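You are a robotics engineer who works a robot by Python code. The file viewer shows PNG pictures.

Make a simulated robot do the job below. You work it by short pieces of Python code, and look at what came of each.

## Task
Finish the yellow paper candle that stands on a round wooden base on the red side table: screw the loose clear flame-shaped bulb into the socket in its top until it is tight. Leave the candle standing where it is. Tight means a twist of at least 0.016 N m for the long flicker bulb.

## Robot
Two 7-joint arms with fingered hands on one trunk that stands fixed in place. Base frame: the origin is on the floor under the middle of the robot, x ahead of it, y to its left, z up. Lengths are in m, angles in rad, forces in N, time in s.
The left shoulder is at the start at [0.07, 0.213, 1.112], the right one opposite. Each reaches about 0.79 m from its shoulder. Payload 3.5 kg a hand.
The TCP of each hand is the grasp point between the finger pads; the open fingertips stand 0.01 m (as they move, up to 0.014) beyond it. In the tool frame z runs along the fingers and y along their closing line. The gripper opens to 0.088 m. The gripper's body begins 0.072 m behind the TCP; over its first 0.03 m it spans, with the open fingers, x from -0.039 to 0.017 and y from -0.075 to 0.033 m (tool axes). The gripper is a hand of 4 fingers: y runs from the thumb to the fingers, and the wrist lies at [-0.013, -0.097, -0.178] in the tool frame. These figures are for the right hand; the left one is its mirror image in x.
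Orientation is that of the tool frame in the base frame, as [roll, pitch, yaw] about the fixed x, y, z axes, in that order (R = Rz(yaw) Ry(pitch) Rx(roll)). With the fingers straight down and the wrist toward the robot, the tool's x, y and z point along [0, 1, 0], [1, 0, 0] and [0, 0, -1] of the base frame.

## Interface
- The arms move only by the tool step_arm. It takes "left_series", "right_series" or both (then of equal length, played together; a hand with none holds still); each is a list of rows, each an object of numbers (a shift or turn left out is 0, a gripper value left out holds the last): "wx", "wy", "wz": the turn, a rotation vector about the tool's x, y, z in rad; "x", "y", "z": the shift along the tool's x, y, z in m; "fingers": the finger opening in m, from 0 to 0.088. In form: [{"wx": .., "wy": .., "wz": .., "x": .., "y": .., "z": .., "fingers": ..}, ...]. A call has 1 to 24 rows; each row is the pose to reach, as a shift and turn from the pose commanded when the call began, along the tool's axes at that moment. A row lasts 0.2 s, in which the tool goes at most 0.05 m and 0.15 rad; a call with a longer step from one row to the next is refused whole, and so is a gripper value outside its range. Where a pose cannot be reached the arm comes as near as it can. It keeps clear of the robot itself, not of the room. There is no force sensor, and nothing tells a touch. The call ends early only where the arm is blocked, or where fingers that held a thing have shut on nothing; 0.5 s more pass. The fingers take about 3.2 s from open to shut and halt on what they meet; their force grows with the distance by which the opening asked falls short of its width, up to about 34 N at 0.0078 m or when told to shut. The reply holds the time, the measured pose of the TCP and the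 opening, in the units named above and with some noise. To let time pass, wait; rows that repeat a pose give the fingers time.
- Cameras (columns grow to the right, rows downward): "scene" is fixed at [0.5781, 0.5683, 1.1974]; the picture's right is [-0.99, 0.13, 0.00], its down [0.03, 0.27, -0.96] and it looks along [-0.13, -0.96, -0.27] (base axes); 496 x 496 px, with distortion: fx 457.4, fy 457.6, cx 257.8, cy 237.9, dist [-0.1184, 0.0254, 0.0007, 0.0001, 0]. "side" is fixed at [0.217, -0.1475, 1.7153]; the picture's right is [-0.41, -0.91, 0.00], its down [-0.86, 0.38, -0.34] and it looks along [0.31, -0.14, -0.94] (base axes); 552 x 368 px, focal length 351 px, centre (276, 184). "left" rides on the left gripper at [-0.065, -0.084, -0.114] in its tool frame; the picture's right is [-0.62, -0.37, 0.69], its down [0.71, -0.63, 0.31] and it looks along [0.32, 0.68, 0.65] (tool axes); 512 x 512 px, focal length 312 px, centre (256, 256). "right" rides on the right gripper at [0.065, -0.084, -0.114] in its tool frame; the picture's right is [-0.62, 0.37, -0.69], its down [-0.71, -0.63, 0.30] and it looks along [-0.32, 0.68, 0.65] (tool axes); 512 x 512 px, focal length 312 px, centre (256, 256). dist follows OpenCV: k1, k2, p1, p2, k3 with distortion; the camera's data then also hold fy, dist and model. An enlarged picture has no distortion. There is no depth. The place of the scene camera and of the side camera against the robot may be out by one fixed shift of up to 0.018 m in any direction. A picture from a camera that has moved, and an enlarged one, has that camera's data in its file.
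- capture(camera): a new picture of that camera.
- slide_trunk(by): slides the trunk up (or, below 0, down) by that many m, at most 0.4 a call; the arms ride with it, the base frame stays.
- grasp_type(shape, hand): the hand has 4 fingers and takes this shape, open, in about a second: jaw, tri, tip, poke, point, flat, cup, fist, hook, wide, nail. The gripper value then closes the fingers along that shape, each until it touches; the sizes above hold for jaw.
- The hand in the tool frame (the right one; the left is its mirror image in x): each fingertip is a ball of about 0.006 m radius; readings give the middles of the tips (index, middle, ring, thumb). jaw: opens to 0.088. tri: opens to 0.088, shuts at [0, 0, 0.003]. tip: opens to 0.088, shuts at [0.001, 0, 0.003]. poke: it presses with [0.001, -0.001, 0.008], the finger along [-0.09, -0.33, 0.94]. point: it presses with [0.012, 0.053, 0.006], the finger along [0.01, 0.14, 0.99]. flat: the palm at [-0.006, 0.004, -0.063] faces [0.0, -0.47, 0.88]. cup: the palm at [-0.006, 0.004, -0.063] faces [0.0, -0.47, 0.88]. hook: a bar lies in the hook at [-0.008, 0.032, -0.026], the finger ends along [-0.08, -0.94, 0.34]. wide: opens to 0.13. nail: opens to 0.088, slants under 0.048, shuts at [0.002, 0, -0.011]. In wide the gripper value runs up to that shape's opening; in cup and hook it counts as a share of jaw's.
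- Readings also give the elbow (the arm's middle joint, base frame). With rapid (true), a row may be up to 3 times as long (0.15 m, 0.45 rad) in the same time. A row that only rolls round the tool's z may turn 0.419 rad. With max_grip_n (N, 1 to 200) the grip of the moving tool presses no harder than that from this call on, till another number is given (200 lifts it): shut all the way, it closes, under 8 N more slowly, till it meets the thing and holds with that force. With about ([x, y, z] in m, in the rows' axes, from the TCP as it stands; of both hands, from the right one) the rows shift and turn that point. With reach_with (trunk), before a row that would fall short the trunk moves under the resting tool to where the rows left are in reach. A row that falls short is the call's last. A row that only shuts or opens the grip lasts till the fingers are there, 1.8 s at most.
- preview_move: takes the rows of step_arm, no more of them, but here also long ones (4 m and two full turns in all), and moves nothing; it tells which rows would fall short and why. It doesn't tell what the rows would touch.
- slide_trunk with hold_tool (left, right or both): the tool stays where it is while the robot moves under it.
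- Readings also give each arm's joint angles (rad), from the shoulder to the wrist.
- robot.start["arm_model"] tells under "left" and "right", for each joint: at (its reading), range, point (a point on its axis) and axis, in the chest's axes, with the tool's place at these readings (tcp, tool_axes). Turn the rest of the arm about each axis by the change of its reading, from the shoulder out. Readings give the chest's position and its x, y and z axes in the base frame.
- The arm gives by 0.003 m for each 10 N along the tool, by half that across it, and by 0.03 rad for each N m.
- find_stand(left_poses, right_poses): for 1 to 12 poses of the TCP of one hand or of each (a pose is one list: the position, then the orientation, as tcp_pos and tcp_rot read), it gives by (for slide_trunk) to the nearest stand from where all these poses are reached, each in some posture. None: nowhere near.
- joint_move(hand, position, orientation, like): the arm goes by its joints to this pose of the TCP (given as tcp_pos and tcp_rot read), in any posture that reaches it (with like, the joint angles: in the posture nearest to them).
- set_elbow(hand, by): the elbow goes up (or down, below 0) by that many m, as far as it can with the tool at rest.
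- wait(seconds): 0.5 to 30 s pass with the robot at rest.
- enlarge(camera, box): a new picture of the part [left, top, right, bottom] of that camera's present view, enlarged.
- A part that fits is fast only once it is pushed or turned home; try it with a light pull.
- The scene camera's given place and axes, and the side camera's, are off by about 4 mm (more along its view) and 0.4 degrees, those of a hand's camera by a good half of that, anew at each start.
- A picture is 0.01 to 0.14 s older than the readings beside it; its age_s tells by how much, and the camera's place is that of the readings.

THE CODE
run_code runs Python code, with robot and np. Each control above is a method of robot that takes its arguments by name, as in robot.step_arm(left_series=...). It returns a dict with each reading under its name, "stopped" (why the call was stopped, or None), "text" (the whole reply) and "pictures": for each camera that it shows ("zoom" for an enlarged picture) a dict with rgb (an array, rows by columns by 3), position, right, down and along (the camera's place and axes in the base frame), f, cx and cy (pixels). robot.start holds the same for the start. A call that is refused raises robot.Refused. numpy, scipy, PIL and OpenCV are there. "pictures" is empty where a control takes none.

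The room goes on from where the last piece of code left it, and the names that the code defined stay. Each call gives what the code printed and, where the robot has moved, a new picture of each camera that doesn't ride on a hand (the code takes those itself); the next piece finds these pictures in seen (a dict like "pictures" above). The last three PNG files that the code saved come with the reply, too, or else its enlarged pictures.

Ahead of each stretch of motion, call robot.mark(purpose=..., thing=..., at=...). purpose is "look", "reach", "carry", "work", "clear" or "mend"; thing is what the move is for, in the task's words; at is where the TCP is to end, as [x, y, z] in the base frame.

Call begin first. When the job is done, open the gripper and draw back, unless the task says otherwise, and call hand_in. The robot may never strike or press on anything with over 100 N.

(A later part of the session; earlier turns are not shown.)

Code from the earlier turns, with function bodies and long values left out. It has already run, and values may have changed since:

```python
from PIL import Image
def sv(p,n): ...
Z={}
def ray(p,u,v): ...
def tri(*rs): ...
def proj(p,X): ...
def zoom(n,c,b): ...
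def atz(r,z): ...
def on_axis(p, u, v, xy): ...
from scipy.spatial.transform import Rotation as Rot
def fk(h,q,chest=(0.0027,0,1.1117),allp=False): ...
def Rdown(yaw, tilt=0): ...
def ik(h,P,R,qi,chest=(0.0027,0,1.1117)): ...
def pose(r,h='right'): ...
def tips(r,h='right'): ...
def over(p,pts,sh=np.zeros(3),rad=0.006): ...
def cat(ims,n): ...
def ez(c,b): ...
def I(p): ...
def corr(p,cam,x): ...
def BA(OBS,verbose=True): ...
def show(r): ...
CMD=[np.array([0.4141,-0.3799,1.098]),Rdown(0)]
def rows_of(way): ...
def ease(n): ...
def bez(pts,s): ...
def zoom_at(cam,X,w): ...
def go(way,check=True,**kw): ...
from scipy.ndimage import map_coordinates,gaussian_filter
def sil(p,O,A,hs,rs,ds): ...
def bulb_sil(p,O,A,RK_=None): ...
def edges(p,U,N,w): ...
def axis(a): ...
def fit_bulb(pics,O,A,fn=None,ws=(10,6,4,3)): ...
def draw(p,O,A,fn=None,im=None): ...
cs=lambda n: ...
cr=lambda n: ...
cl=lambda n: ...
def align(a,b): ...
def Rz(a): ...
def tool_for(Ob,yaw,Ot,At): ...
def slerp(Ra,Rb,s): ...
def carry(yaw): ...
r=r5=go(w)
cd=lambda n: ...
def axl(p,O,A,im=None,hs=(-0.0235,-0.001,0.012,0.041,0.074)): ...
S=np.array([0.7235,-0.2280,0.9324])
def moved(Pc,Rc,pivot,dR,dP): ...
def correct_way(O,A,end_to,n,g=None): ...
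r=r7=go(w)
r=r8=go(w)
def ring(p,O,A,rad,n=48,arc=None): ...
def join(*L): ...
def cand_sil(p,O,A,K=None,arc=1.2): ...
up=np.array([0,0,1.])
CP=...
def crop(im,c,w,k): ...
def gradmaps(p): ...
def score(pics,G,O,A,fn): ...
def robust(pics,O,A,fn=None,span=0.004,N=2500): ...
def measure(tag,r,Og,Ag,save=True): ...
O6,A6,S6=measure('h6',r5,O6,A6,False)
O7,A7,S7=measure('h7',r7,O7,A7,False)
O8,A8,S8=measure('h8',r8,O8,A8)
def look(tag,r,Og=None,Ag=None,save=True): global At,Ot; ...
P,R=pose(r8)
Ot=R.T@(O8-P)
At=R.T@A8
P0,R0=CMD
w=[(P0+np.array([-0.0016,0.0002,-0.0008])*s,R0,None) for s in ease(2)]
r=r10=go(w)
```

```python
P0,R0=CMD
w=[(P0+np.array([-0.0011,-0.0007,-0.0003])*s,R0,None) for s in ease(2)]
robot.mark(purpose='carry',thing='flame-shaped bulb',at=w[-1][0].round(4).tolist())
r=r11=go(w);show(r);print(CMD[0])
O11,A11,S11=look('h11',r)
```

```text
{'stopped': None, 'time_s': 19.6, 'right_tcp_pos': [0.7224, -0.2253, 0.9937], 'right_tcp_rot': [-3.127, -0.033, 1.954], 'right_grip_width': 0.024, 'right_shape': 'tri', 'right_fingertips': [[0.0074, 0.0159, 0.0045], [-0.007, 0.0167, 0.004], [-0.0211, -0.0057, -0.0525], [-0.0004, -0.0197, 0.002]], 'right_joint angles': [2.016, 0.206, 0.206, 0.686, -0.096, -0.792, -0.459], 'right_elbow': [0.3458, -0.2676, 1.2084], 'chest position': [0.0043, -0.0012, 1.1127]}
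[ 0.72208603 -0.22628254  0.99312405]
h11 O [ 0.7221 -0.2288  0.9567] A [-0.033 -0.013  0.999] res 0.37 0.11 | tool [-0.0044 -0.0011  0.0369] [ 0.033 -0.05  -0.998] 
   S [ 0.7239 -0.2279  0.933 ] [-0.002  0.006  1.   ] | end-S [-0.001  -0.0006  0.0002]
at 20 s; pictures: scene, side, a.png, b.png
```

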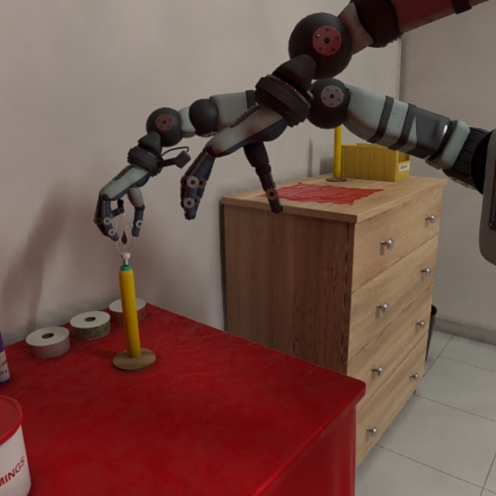

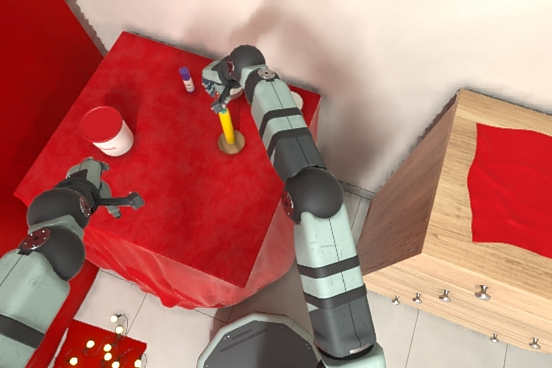

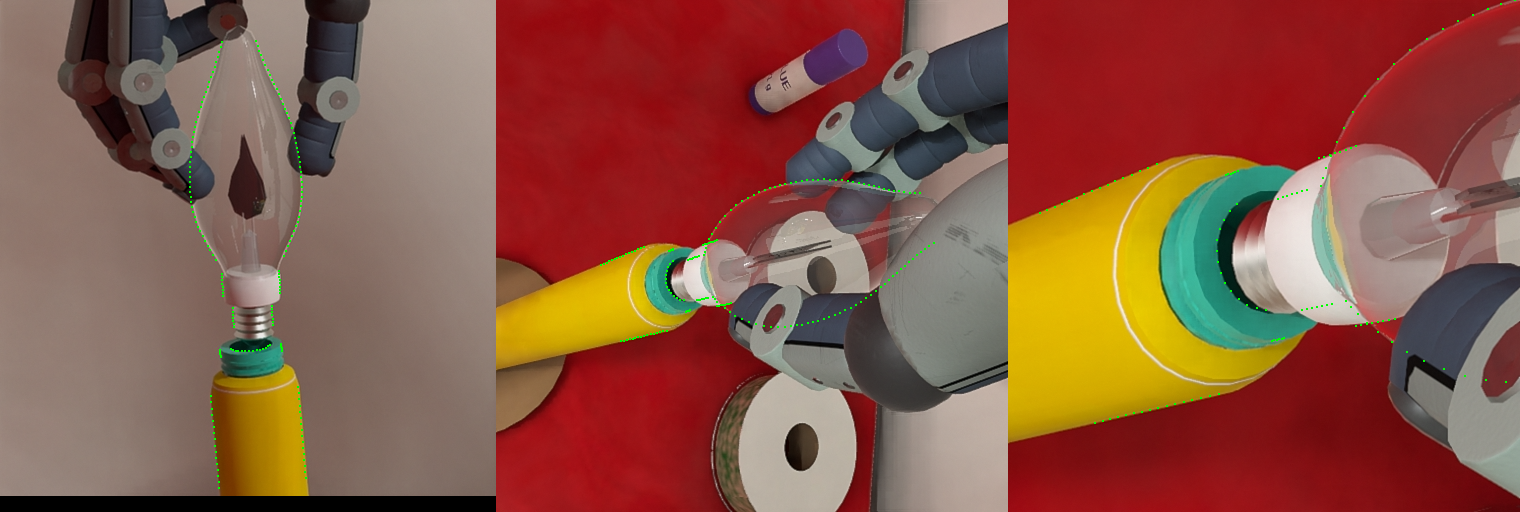

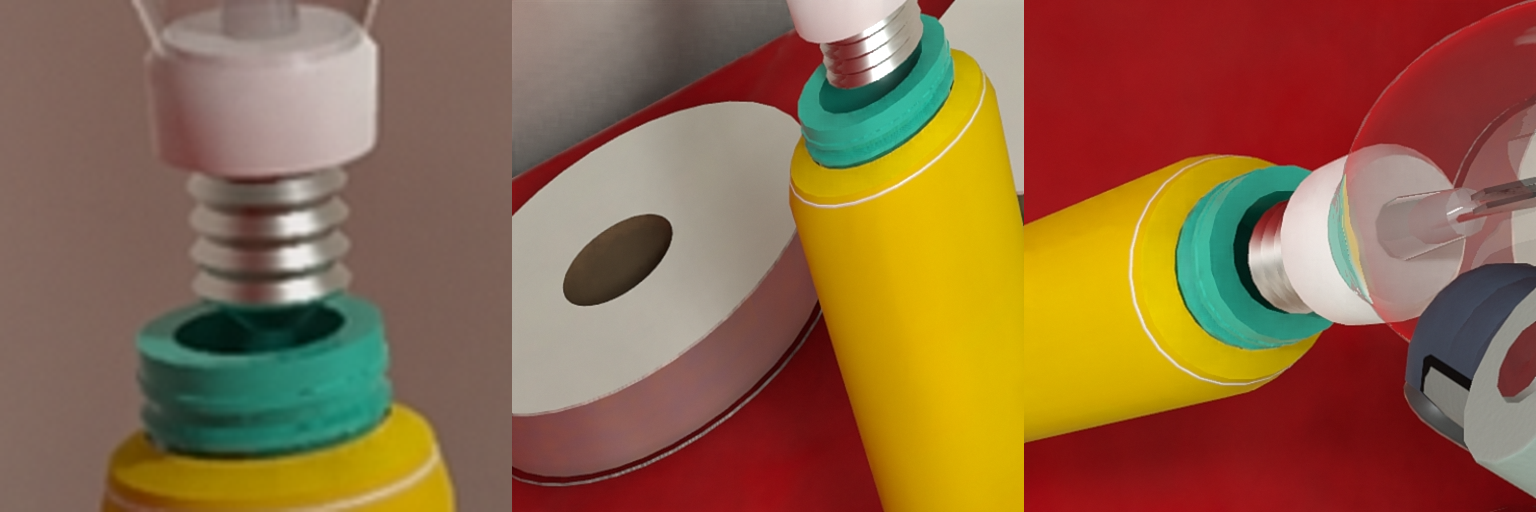

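```python
P0,R0=CMD
w=[(np.array([0.7231,-0.2257,P0[2]+dz]),R0,None) for dz in(0.0,-0.0002,-0.001,-0.002,-0.0029,-0.003)]
robot.mark(purpose='carry',thing='flame-shaped bulb',at=w[-1][0].round(4).tolist())
r=r12=go(w);show(r);print(CMD[0])
O12,A12,S12=look('h12',r)
```

```text
{'stopped': None, 'time_s': 20.9, 'right_tcp_pos': [0.7223, -0.2257, 0.9911], 'right_tcp_rot': [-3.131, -0.034, 1.954], 'right_grip_width': 0.0241, 'right_shape': 'tri', 'right_fingertips': [[0.0077, 0.0161, 0.0032], [-0.007, 0.0167, 0.004], [-0.0211, -0.0057, -0.0525], [-0.0004, -0.0197, 0.002]], 'right_joint angles': [2.009, 0.204, 0.208, 0.682, -0.096, -0.789, -0.459], 'right_elbow': [0.3444, -0.2674, 1.2109], 'chest position': [0.0039, -0.001, 1.1128]}
[ 0.7231     -0.2257      0.99012405]
h12 O [ 0.7227 -0.2275  0.9569] A [-0.041 -0.026  0.999] res 0.36 0.18 | tool [-0.003   0.0001  0.0341] [ 0.025 -0.058 -0.998] 
   S [ 0.7241 -0.228   0.9332] [ 0.007 -0.002  1.   ] | end-S [-0.0004  0.0011  0.0003]
at 21 s; pictures: scene, side, a.png, b.png
```

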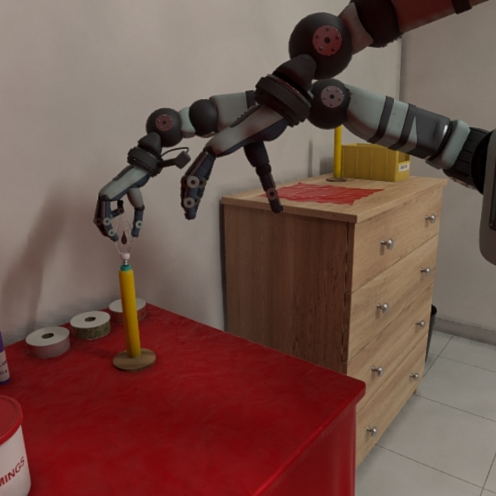

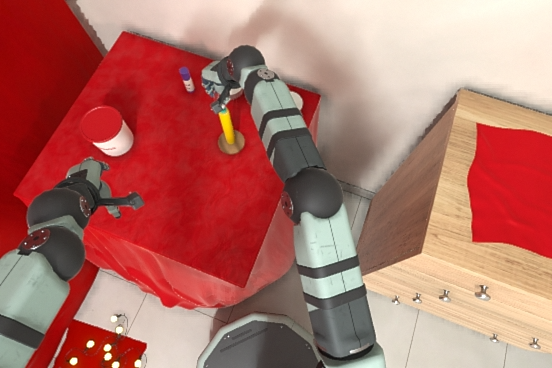

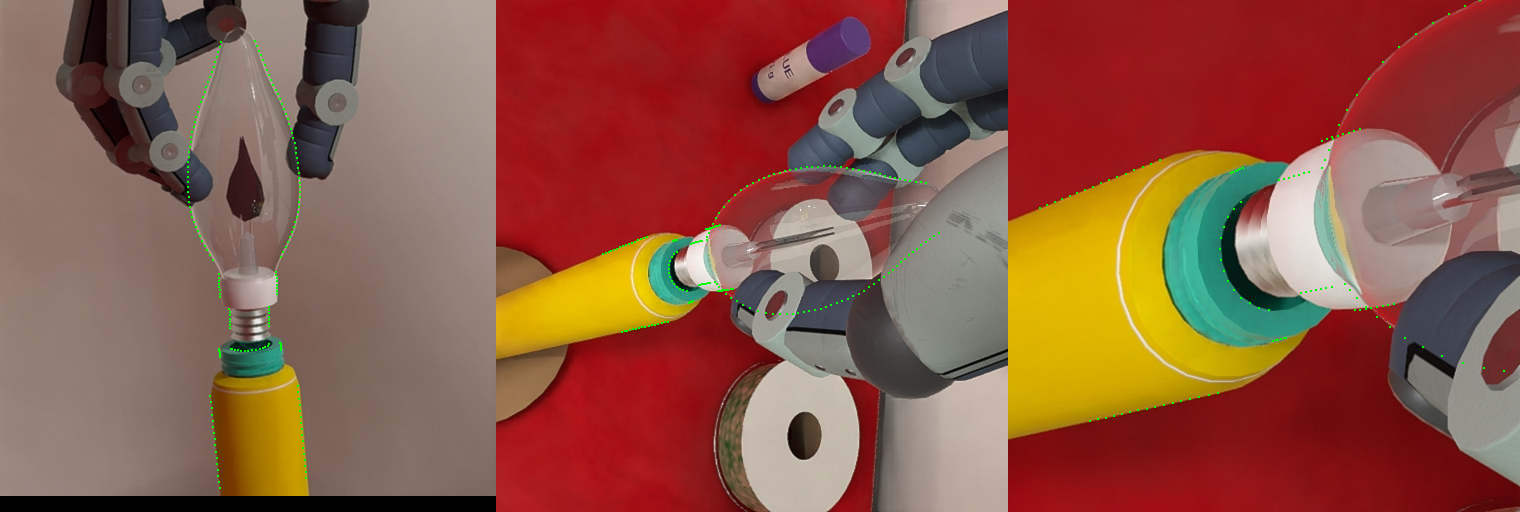

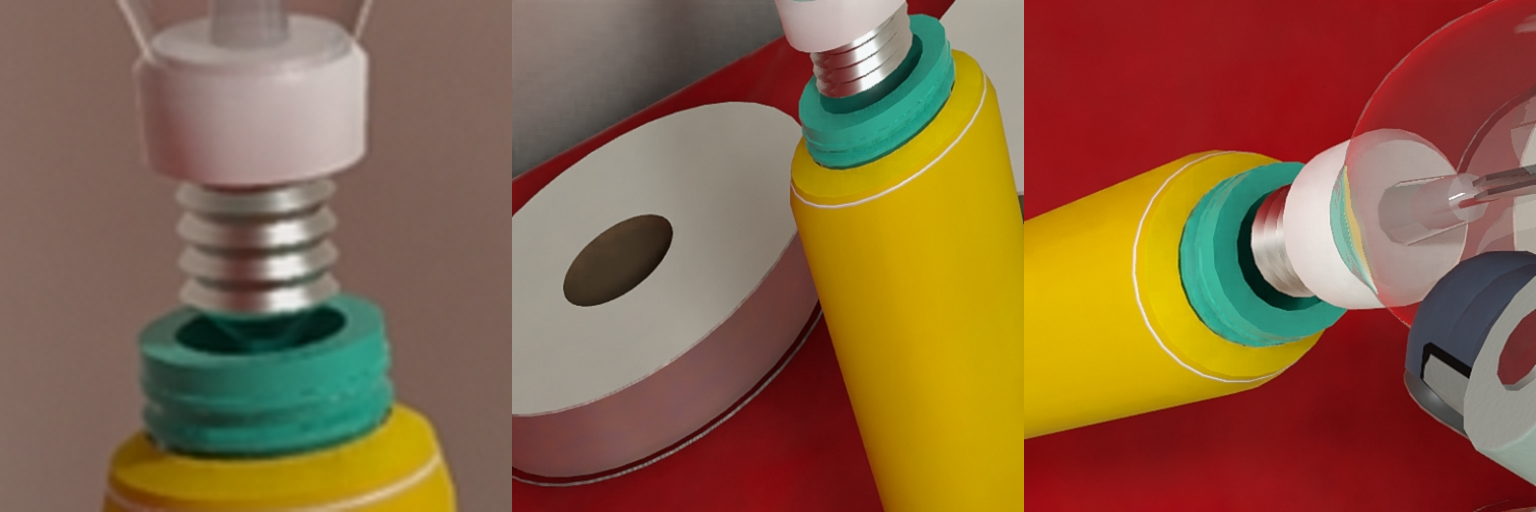

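```python
def turn_way(piv,ang,n,dP=np.zeros(3),A=None,g=None,prof=None):
    P0,R0=CMD;rv=np.zeros(3) if A is None else Rot.from_matrix(align(A,up)).as_rotvec();w=[]
    for s in (ease(n) if prof is None else prof):
        k=min(1,2*s);dR=Rz(-ang*s)@Rot.from_rotvec(rv*k).as_matrix()
        w.append(moved(P0,R0,piv,dR,np.array(dP)*[k,k,s])+(g,))
    return w
E=np.array([0.7237,-0.2270,0.933])
w=turn_way(E+[0.0006,0,0],np.radians(30),7,dP=[0,-0.0006,0.0003],A=axis([-0.033,-0.016]))
robot.mark(purpose='work',thing='flame-shaped bulb',at=w[-1][0].round(4).tolist())
r=r13=go(w);show(r);print(CMD[0])
O13,A13,S13=look('h13',r)
```

```text
{'stopped': None, 'time_s': 22.5, 'right_tcp_pos': [0.7255, -0.2253, 0.9908], 'right_tcp_rot': [-3.091, -0.033, 1.432], 'right_grip_width': 0.0234, 'right_shape': 'tri', 'right_fingertips': [[0.0084, 0.016, 0.0035], [-0.007, 0.0167, 0.004], [-0.0211, -0.0057, -0.0525], [0.0003, -0.0196, 0.0029]], 'right_joint angles': [2.073, 0.066, 0.164, 0.785, 0.267, -0.667, -0.117], 'right_elbow': [0.3428, -0.2292, 1.229], 'chest position': [0.0045, -0.0008, 1.1127]}
[ 0.72599924 -0.2260251   0.99040446]
h13 O [ 0.7225 -0.2272  0.9507] A [ 0.01  -0.033  0.999] res 0.54 0.47 | tool [-0.0036 -0.0007  0.0401] [ 0.002 -0.037 -0.999] 
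   S [ 0.7233 -0.2276  0.934 ] [-0.007 -0.012  1.   ] | end-S [-0.001   0.0012 -0.0068]
at 23 s; pictures: scene, side, a.png, b.png
```

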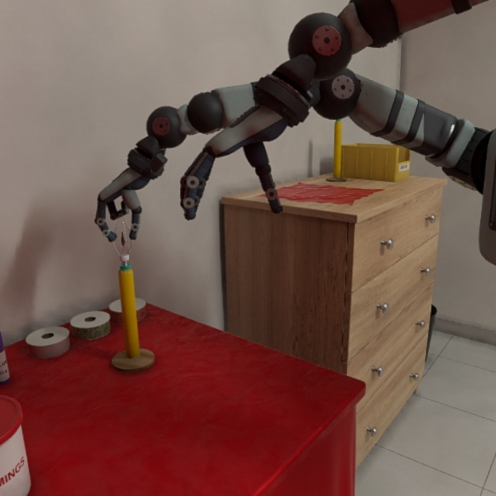

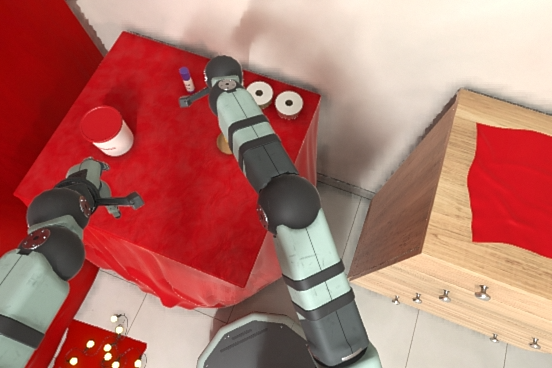

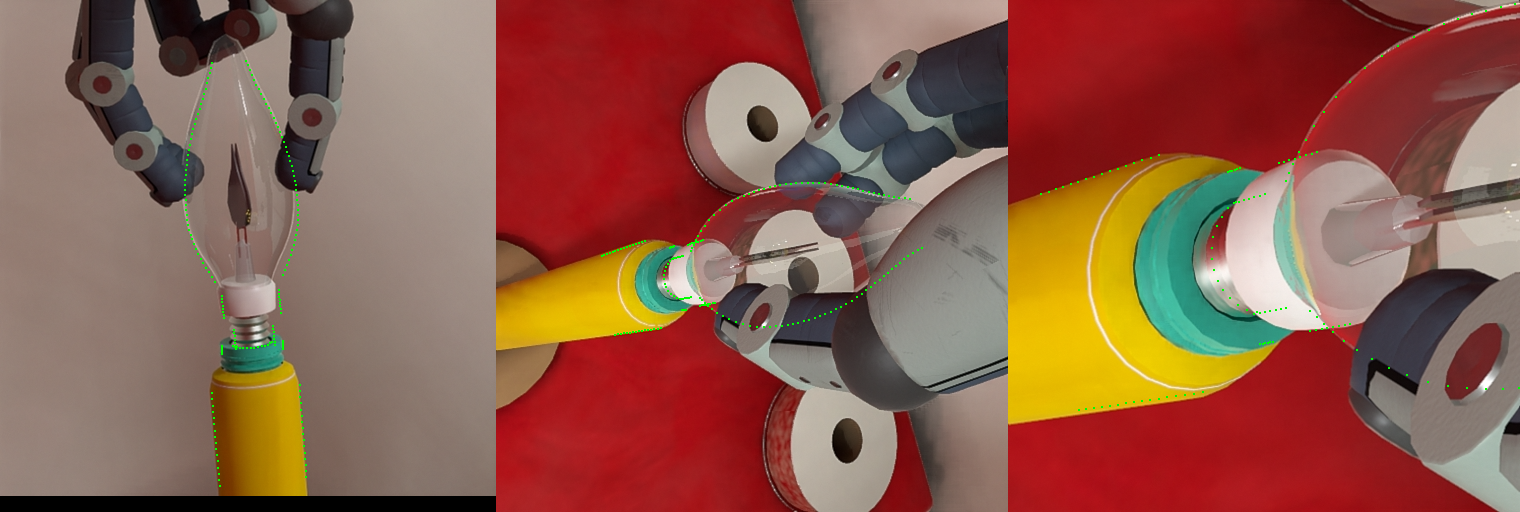

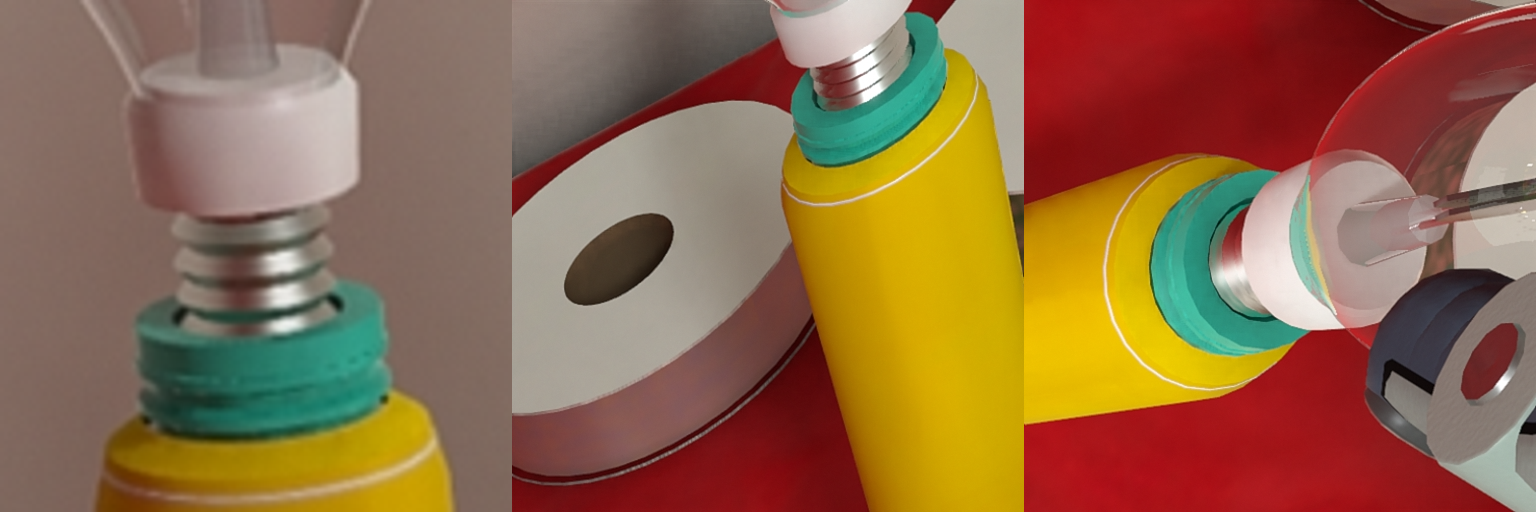

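```python
Z['b13']=ez('scene',[70,250,200,380]);Z['b13z']=ez('scene',[92,310,174,392])
cat([I(Z['sc']),I(Z['b13']),I(Z['b13z'])],'a.png')
p=robot.capture(camera='right')['pictures']['right'];q=ez('left',[412,80,512,180]);cat([I(p),I(q),I(Z['left0']).crop((412,80,512,180)).resize((512,512),Image.BICUBIC)],'c.png')
O13,A13,S13=measure('h13',r13,np.array([0.7240,-0.2277,0.9535]),axis([0.01,-0.01]),False)
```

```text
h13 O [ 0.7231 -0.2278  0.95  ] A [-0.011  0.     1.   ] res 0.54 0.47 | tool [-0.0042  0.      0.0408] [ 0.032 -0.061 -0.998] 
   S [ 0.7233 -0.2276  0.934 ] [-0.007 -0.012  1.   ] | end-S [ 0.0001 -0.0002 -0.0075]
at 23 s; pictures: a.png, c.png
```

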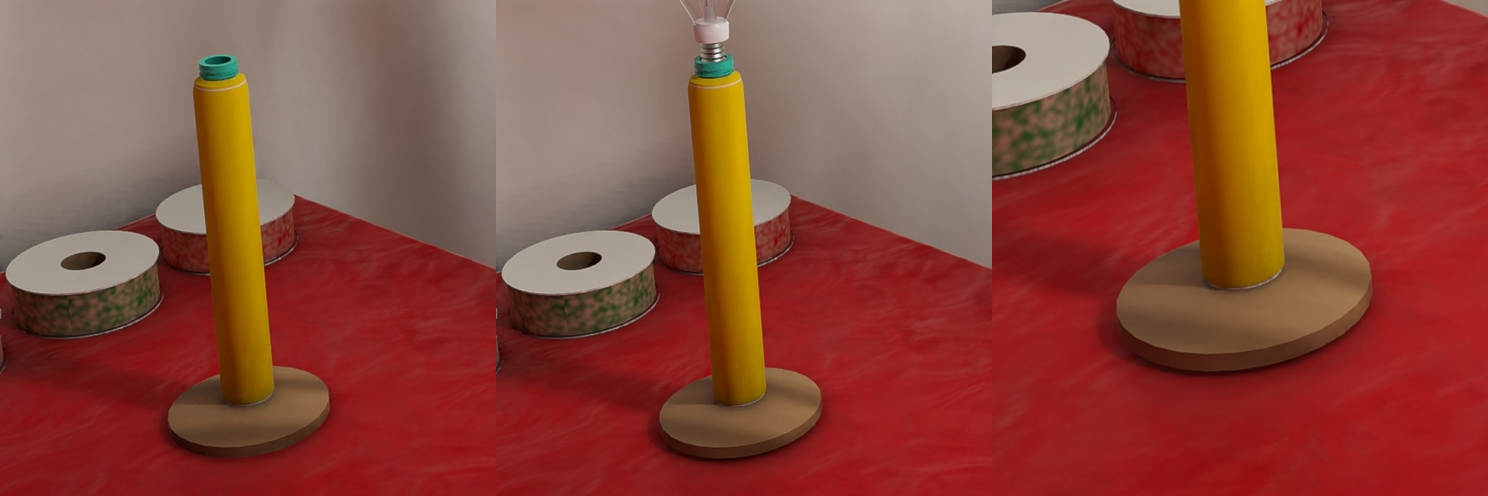

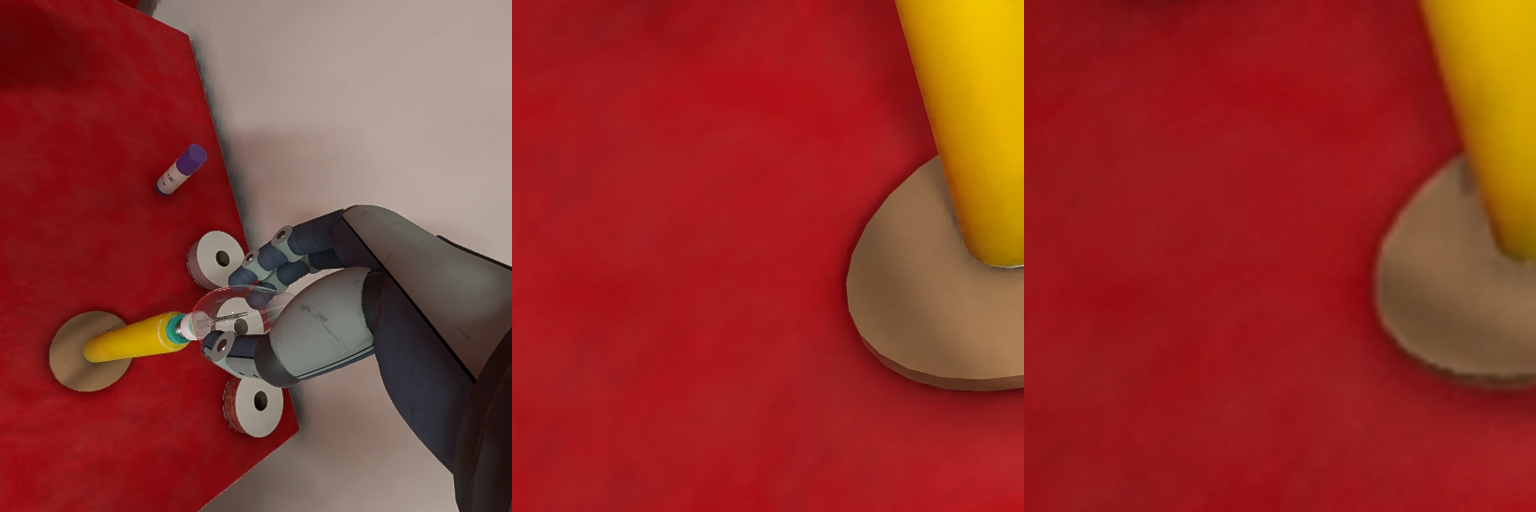

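```python
import cv2
def base_sil(p,O,A):
    # O: socket top, A: axis ; tube + base top rim
    h=np.arange(-0.175,-0.014,0.006)
    return join(sil(p,O,A,h,0*h+CP[0],0*h),ring(p,O-HB*A,A,RB,60))
HB,RB=0.1855,0.040
pics=[cs('sc'),cr('r_c'),cd('dc')]
C0,CA0,e=fit_bulb(pics,S,up,fn=base_sil,ws=(5,3,2));print(C0,CA0,e)
def rect(p,O,A,n=240,half=0.045):
    e1=np.array([1,0,0.]);e1=e1-(e1@A)*A;e1/=np.linalg.norm(e1);e2=np.cross(A,e1);t=np.linspace(half,-half,n)
    X=(O-HB*A)+t[:,None,None]*e1+t[None,:,None]*e2;u=proj(p,X.reshape(-1,3)).T.reshape(n,n,2)-0.5
    return cv2.remap(np.asarray(p['rgb']).astype(np.uint8),u[...,0].astype(np.float32),u[...,1].astype(np.float32),cv2.INTER_LINEAR)
def enh(a):
    g=a[...,1].astype(float);n=len(g);yy,xx=np.mgrid[:n,:n];rr=np.hypot(yy-n/2,xx-n/2)/n*0.09;m=(rr<0.037)&(rr>0.016)&(a[...,2]>0.35*a[...,1]);mu=np.median(g[m])
    return Image.fromarray(np.clip(128+(g/mu-1)*450,0,255).astype(np.uint8)).convert('RGB')
Z['b13r']=zoom_at('right',S-[0,0,0.13],170)
pics13=[cs('b13'),cr('b13r')]
C13,CA13,e=robust(pics13,S+[0,0,0.001],axis([-0.01,-0.02]),fn=base_sil,span=0.002,N=1200);print(C13,CA13,e,'base',C13-HB*CA13-(C0-HB*CA0))
cat([draw(p,C0,CA0,base_sil) for p in pics],'a.png');cat([draw(p,C13,CA13,base_sil) for p in pics13],'b.png')
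cat([enh(rect(p,C0,CA0)) for p in pics]+[enh(rect(p,C13,CA13)) for p in pics13],'c.png')
```

```text
[ 0.72348956 -0.22787641  0.930979  ] [-0.00167497  0.0026108   0.99999519] 0.1037407435308502
[ 0.72360886 -0.22780804  0.93215951] [-0.00314786 -0.01437974  0.99989165] 0.33504894111646555 base [0.00039252 0.00322011 0.00119971]
at 23 s; pictures: a.png, b.png, c.png
```

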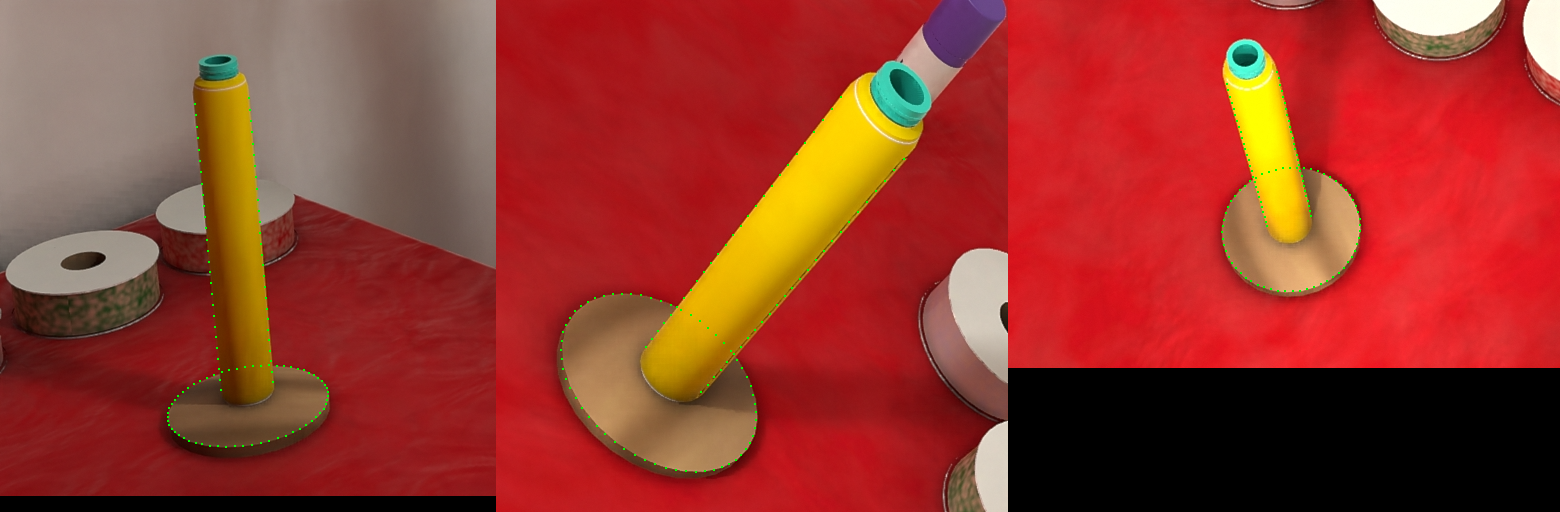

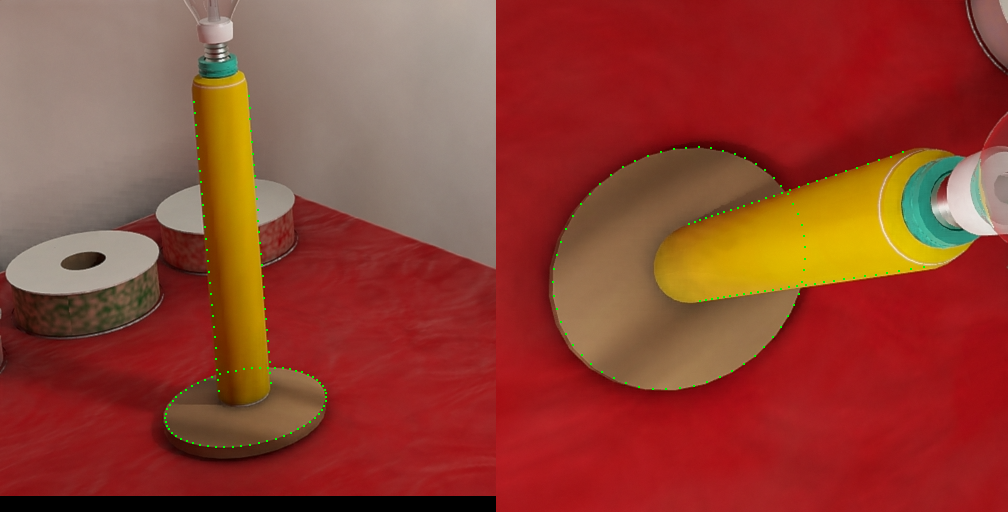

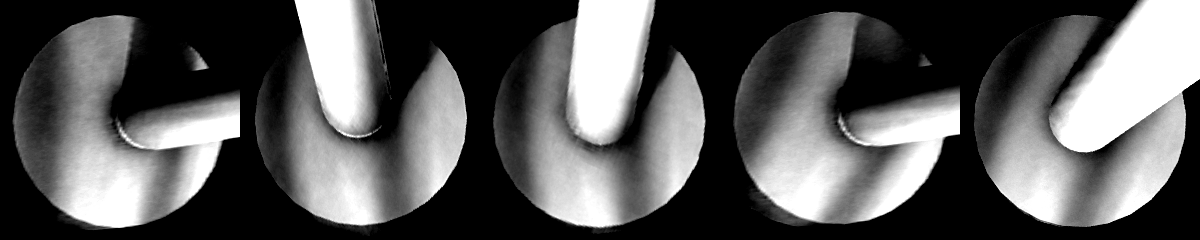

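```python
def gmask(p,O,A):
    a=rect(p,O,A).astype(float);n=len(a);yy,xx=np.mgrid[:n,:n];rr=np.hypot(yy-n/2+.5,xx-n/2+.5)/n*0.09
    wood=(a[...,2]>0.4*a[...,1])&(a[...,1]>0.5*a[...,0]);wood=cv2.erode(wood.astype(np.uint8),np.ones((7,7)))>0
    ang=np.degrees(np.arctan2(xx-n/2,-(yy-n/2)))  # clockwise from +x
    m=wood&(rr<0.037)&(rr>0.018)&~((ang>-15)&(ang<75))
    g=np.log(a[...,1]+1);w=m.astype(float)
    sm=lambda s:gaussian_filter(g*w,s)/np.maximum(gaussian_filter(w,s),1e-6)
    return (sm(2)-sm(25))*w,w
REF=[gmask(p,C0,CA0) for p in (cs('sc'),cr('r_c'),cd('dc'))]
def cand_turn(p,O,A):
    g,w=gmask(p,O,A);angs=np.arange(-70,70.1,0.5);sc=[]
    for a in angs:
        M=cv2.getRotationMatrix2D((119.5,119.5),float(a),1);s=0
        for rg,rw in REF:
            g2=cv2.warpAffine(rg,M,(240,240));m=(cv2.warpAffine(rw,M,(240,240))>0.99)&(w>0)
            s+=np.corrcoef(g[m],g2[m])[0,1]/3
        sc.append(s)
    i=int(np.argmax(sc));return float(angs[i]),round(float(sc[i]),2)   # + is counter-clockwise
print([cand_turn(p,C13,CA13) for p in pics13],cand_turn(cs('sc'),C0,CA0))
CC,CAx=C13,CA13
def clook(tag,r,save=True):
    global CC,CAx
    Z[tag+'B']=ez('scene',[70,250,200,380]);Z[tag+'R']=zoom_at('right',S-[0,0,0.13],170)
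    Z[tag+'s']=ez('scene',[84,208,166,290]);Z[tag+'l']=ez('left',[430,0,512,82]);Z[tag+'b']=zoom_at('right',S+[0,0,0.035],230)
    pics=[cs(tag+'B'),cr(tag+'R')]
    CC,CAx,e=robust(pics,CC,up,fn=base_sil,span=0.002,N=900)
    print(tag,'top',(CC-C0).round(4),'axis',(CAx-CA0).round(3)[:2],'base',(CC-HB*CAx-(C0-HB*CA0)).round(4),'res %.2f'%e,'turn',[cand_turn(p,CC,CAx) for p in pics])
    if save:
        cat([I(Z[tag+'s']),I(Z[tag+'b']),draw(pics[0],CC,CAx,base_sil)],'a.png')
        cat([crop(I(Z[tag+'s']),proj(cs(tag+'s'),S+[0,0,0.006]),64,4),I(Z[tag+'l']),draw(pics[1],CC,CAx,base_sil)],'b.png')
```

```text
[(-20.0, 0.83), (-23.5, 0.91)] (3.0, 0.82)
at 23 s; pictures: none, as the robot has not moved
```

```python
piv=np.array([0.7236,-0.2278,0.934])
w=turn_way(piv,np.radians(-29),8,dP=[0,0,0.0004],A=axis([-0.002,-0.016]))
w=[(P+[0,0,0.0004*min(1,(i+1)/2)*(1-s)],R,g) for i,((P,R,g),s) in enumerate(zip(w,ease(8)))]
w+=[(w[-1][0]+[0,0,-dz],w[-1][1],None) for dz in(0.0008,0.0018,0.0028,0.003)]
robot.mark(purpose='mend',thing='yellow paper candle',at=w[-1][0].round(4).tolist())
r=r14=go(w);show(r);print(CMD[0])
clook('h14',r)
```

```text
{'stopped': None, 'time_s': 25.4, 'right_tcp_pos': [0.7244, -0.2235, 0.9886], 'right_tcp_rot': [-3.086, -0.013, 1.934], 'right_grip_width': 0.0227, 'right_shape': 'tri', 'right_fingertips': [[0.0076, 0.0157, 0.004], [-0.007, 0.0167, 0.004], [-0.0211, -0.0057, -0.0525], [-0.0002, -0.0201, 0.0033]], 'right_joint angles': [1.97, 0.166, 0.183, 0.597, -0.075, -0.853, -0.433], 'right_elbow': [0.351, -0.2551, 1.1978], 'chest position': [0.0042, -0.0011, 1.1127]}
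[ 0.72449922 -0.22424081  0.98776393]
h14 top [-0.0011  0.0003  0.0005] axis [0.012 0.004] base [-0.0033 -0.0004  0.0005] res 0.13 turn [(11.0, 0.79), (6.5, 0.91)]
at 25 s; pictures: scene, side, a.png, b.png
```

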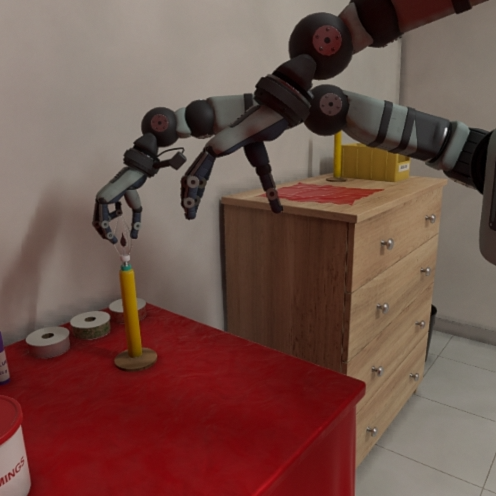

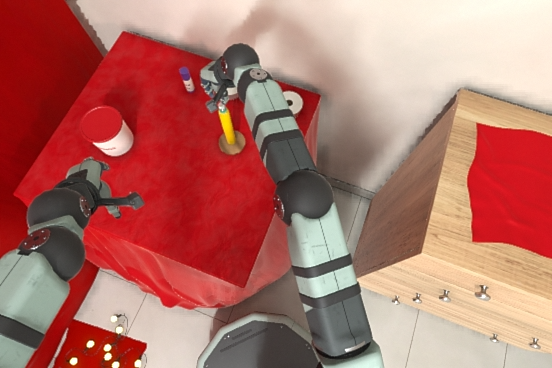

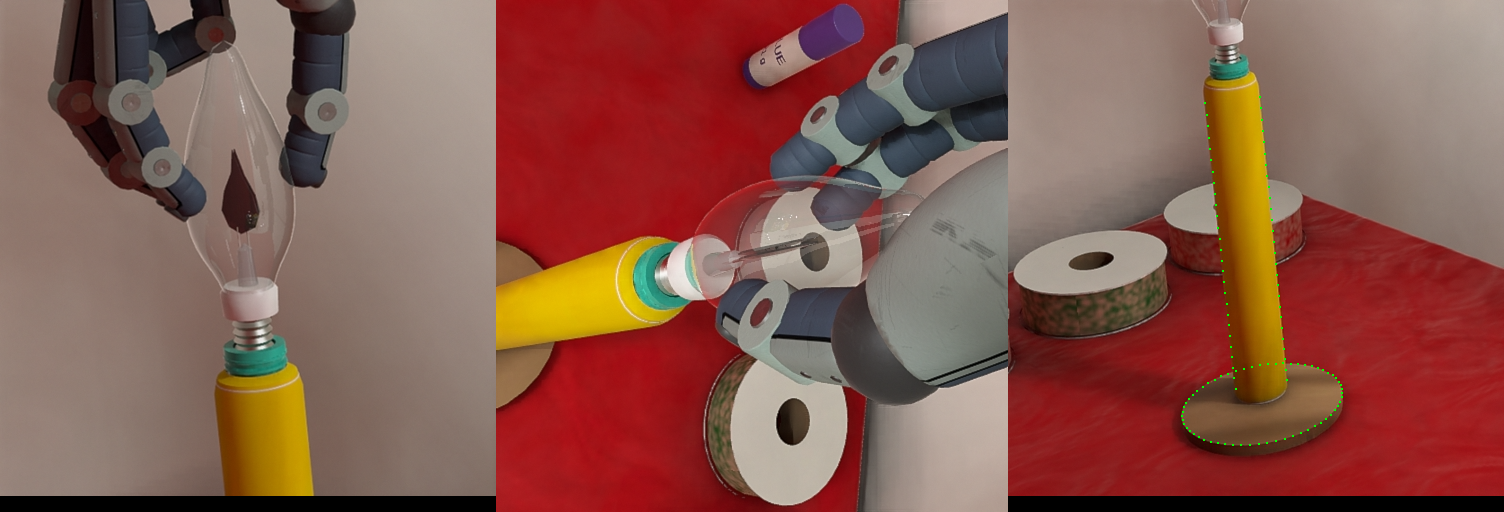

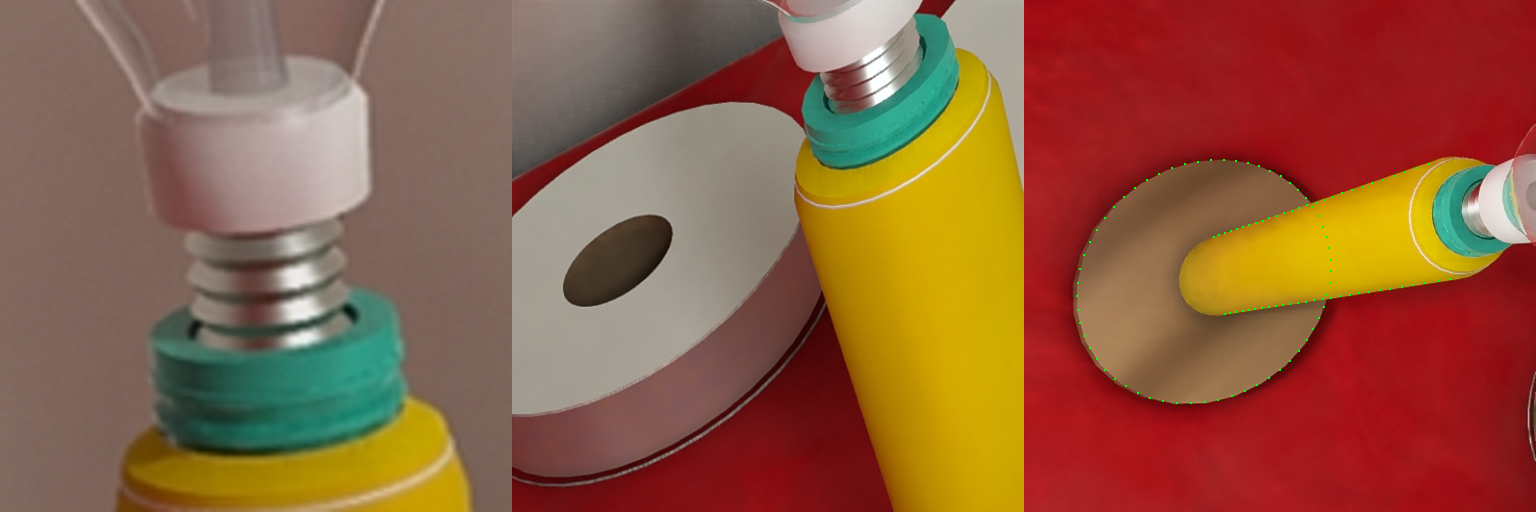

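```python
piv=np.array([0.7203,-0.2282,0.741])
P0,R0=CMD;rv=Rot.from_matrix(align(axis([0.012,0.004]),up)).as_rotvec()
w=[moved(P0,R0,piv,Rot.from_rotvec(rv*s).as_matrix(),np.array([0,0,-0.0006*s]))+(None,) for s in(0.5,1)]
P1,R1=w[-1][:2]
w+=[moved(P1,R1,piv,Rz(-np.radians(64)*s),np.array([0,0,-0.0006*s]))+(None,) for s in ease(13)]
robot.mark(purpose='work',thing='flame-shaped bulb',at=w[-1][0].round(4).tolist())
r=r15=go(w);show(r);print(CMD[0])
clook('h15',r)
```

```text
{'stopped': None, 'time_s': 28.8, 'right_tcp_pos': [0.7228, -0.2256, 0.9883], 'right_tcp_rot': [-3.103, -0.012, 0.82], 'right_grip_width': 0.0207, 'right_shape': 'tri', 'right_fingertips': [[0.0076, 0.0157, 0.004], [-0.007, 0.0167, 0.004], [-0.0212, -0.0033, -0.0545], [0.001, -0.0204, 0.0025]], 'right_joint angles': [1.874, -0.155, -0.089, 0.424, 0.59, -0.956, 0.335], 'right_elbow': [0.3567, -0.1688, 1.1738], 'chest position': [0.0033, -0.0005, 1.1123]}
[ 0.72351394 -0.22800974  0.98661042]
h15 top [-0.0025  0.0015  0.001 ] axis [0.005 0.003] base [-0.0034  0.0008  0.001 ] res 0.09 turn [(10.5, 0.81), (6.0, 0.91)]
at 29 s; pictures: scene, side, a.png, b.png
```

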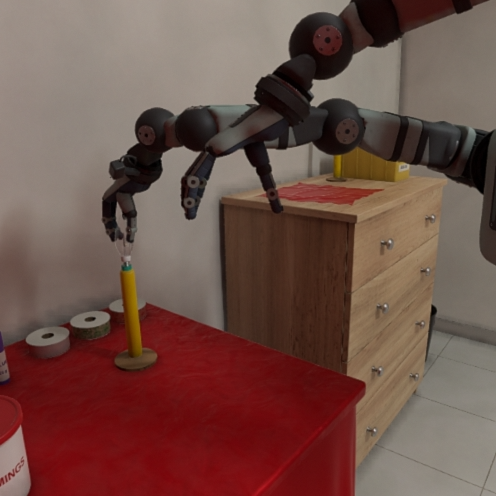

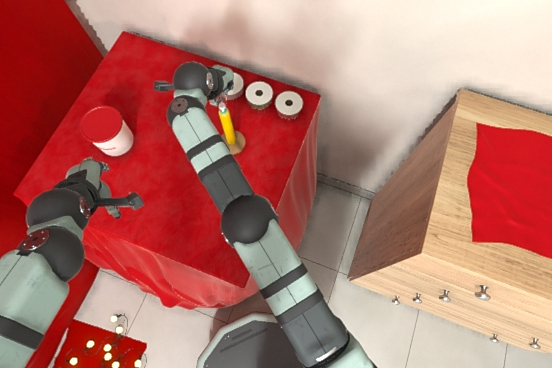

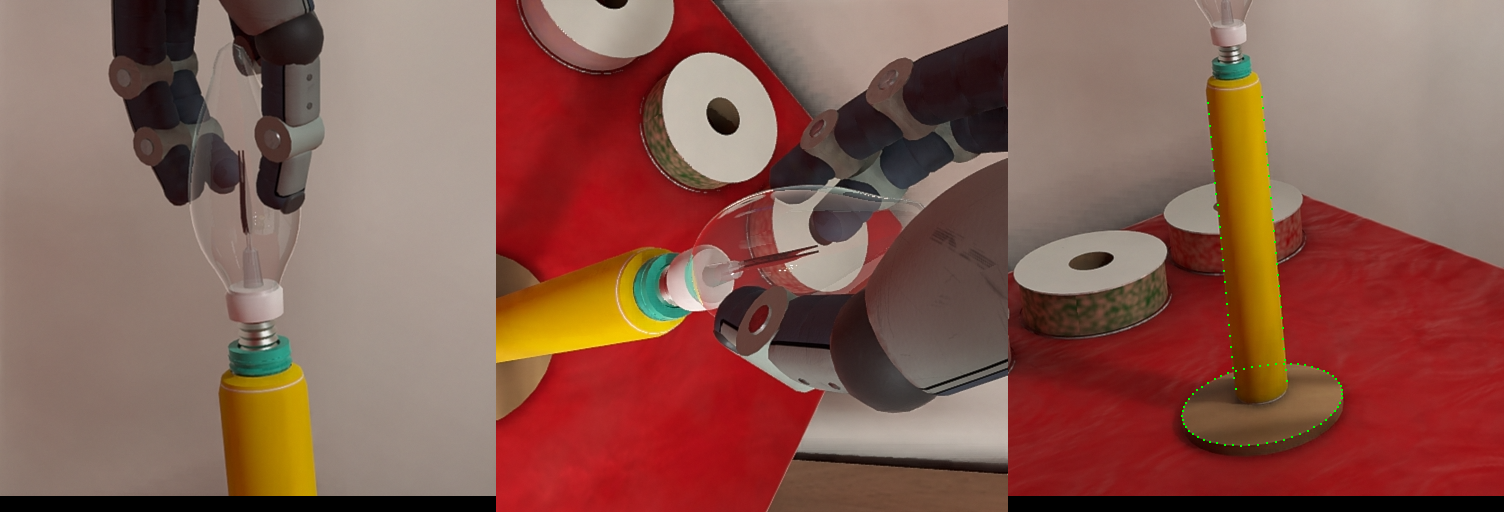

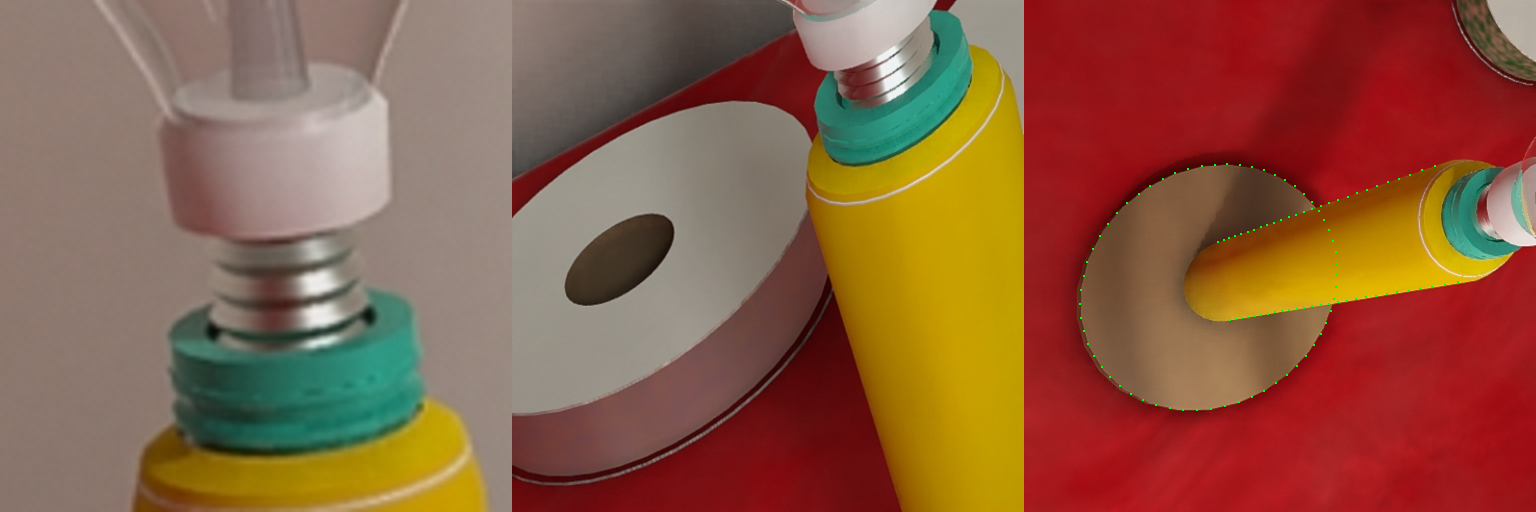

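```python
AX=np.array([0.7202,-0.2275,0.]);CT=np.array([-0.0007,-0.0012,0.0033])
def grip_pose(zc,yaw,tilt):
    R=Rdown(np.radians(yaw),np.radians(tilt));return AX+[0.0005,0,zc]-R@CT,R
for tilt in(0,9,13):
    out=[]
    for sg in(1,-1):
        q=np.array([2.073,0.066,0.164,0.785,0.267,-0.667,-0.117])
        for y in range(0,80,5):
            q,e=ik('right',*grip_pose(0.984,sg*y,tilt),q,chest=(0.004,-0.001,1.1125))
            if e>0.005:break
            if y>=25:out.append((sg*y,q.round(2).tolist()))
    print(tilt);[print('  ',o) for o in sorted(out) if o[0]>0 or o[0]<-40]
def bulb_z(tag,zg):
    pics=[cs(tag+'s')];G=[gradmaps(p) for p in pics];best=(-1,)
    for z in np.arange(zg-0.004,zg+0.004,0.0002):
        for dx in np.arange(-0.001,0.0011,0.00025):
            O=CC+CAx*(z-CC[2])+[dx,0,0];s=score(pics,G,O,CAx,bulb_sil)
            if s>best[0]:best=(s,O)
    return best[1]
print(bulb_z('h15',0.9515))
```

```text
0
   (-55, [1.75, -0.18, -0.47, 0.23, 0.24, -1.22, 0.88])
   (-50, [1.8, -0.19, -0.3, 0.33, 0.48, -1.09, 0.58])
   (-45, [1.86, -0.18, -0.14, 0.42, 0.59, -0.95, 0.39])
   (25, [1.99, 0.21, 0.2, 0.68, -0.13, -0.77, -0.5])
   (30, [1.94, 0.22, 0.23, 0.59, -0.18, -0.85, -0.56])
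   (35, [1.87, 0.23, 0.28, 0.45, -0.21, -0.96, -0.62])
   (40, [1.75, 0.19, 0.47, 0.2, -0.0, -1.14, -0.91])
9
   (-60, [1.73, -0.27, -0.56, 0.29, 0.44, -1.17, 0.87])
   (-55, [1.79, -0.28, -0.35, 0.4, 0.66, -0.99, 0.59])
   (-50, [1.87, -0.25, -0.12, 0.51, 0.77, -0.79, 0.41])
   (-45, [1.95, -0.2, 0.04, 0.66, 0.78, -0.62, 0.32])
   (25, [2.1, 0.27, 0.17, 0.94, -0.22, -0.49, -0.52])
   (30, [2.05, 0.29, 0.19, 0.86, -0.28, -0.57, -0.56])
   (35, [2.0, 0.31, 0.22, 0.76, -0.34, -0.66, -0.61])
   (40, [1.92, 0.33, 0.29, 0.63, -0.38, -0.78, -0.66])
   (45, [1.82, 0.33, 0.41, 0.46, -0.37, -0.94, -0.75])
   (50, [1.71, 0.26, 0.69, 0.2, -0.0, -1.16, -1.16])
13
   (-65, [1.68, -0.26, -0.8, 0.21, 0.11, -1.29, 1.27])
   (-60, [1.72, -0.31, -0.56, 0.33, 0.56, -1.1, 0.8])
   (-55, [1.79, -0.31, -0.31, 0.44, 0.76, -0.89, 0.54])
   (-50, [1.88, -0.26, -0.06, 0.57, 0.85, -0.66, 0.38])
   (-45, [1.98, -0.21, 0.09, 0.73, 0.83, -0.5, 0.32])
   (25, [2.12, 0.3, 0.15, 1.02, -0.27, -0.38, -0.52])
   (30, [2.08, 0.32, 0.17, 0.94, -0.34, -0.46, -0.57])
   (35, [2.02, 0.34, 0.2, 0.85, -0.4, -0.56, -0.61])
   (40, [1.95, 0.36, 0.26, 0.72, -0.45, -0.68, -0.65])
   (45, [1.85, 0.37, 0.37, 0.55, -0.47, -0.83, -0.71])
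   (50, [1.74, 0.35, 0.58, 0.34, -0.35, -1.04, -0.89])
[ 0.72127305 -0.22627927  0.9534995 ]
at 29 s; pictures: none, as the robot has not moved
```

```python
def trap(n,ramp=2):
    v=np.minimum(1,np.minimum(np.arange(1,n+1),np.arange(n,0,-1))/(ramp+1));return np.cumsum(v)/v.sum()
Y0,Y1,TILT=42,-52,9
def wind_back(zc,y0=Y0):
    Pe,Re=grip_pose(zc,y0,TILT);P0,R0=CMD
    ang=np.linalg.norm(Rot.from_matrix(R0.T@Re).as_rotvec());n=int(np.ceil(ang/0.146))+2
    robot.mark(purpose='reach',thing='flame-shaped bulb',at=Pe.round(4).tolist())
    return go([(P0,R0,0.042)]+[(P0+(Pe-P0)*s,slerp(R0,Re,s),0.042) for s in trap(n)])
ZC=0.986
r=r16=wind_back(ZC);show(r);print(CMD[0])
clook('h16',r)
O=bulb_z('h16',0.952);T=tips(r);print(O,(T-O).round(4),np.linalg.norm((T-O)[:,:2],axis=1))
```

```text
{'stopped': None, 'time_s': 33.1, 'right_tcp_pos': [0.7195, -0.2268, 0.9909], 'right_tcp_rot': [2.989, 0.001, 2.302], 'right_grip_width': 0.0422, 'right_shape': 'tri', 'right_fingertips': [[0.0069, 0.0276, 0.0028], [-0.0067, 0.027, 0.0034], [-0.0204, -0.0064, -0.0473], [-0.0005, -0.0284, 0.0032]], 'right_joint angles': [1.936, 0.34, 0.33, 0.641, -0.351, -0.819, -0.719], 'right_elbow': [0.3412, -0.3025, 1.1856], 'chest position': [0.005, -0.0008, 1.1104]}
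[ 0.72072877 -0.22653216  0.98944709]
h16 top [-0.0032 -0.0006  0.0002] axis [-0.001 -0.001] base [-0.003  -0.0005  0.0002] res 0.13 turn [(11.0, 0.81), (6.5, 0.9)]
[ 0.72128808 -0.22846725  0.9507999 ] [[ 0.0142  0.0253  0.0415]
 [ 0.0229  0.0148  0.0409]
 [ 0.0017 -0.0225  0.0859]
 [-0.022  -0.0171  0.0326]] [0.02902961 0.02732024 0.0225763  0.027868  ]
at 33 s; pictures: scene, side, a.png, b.png
```

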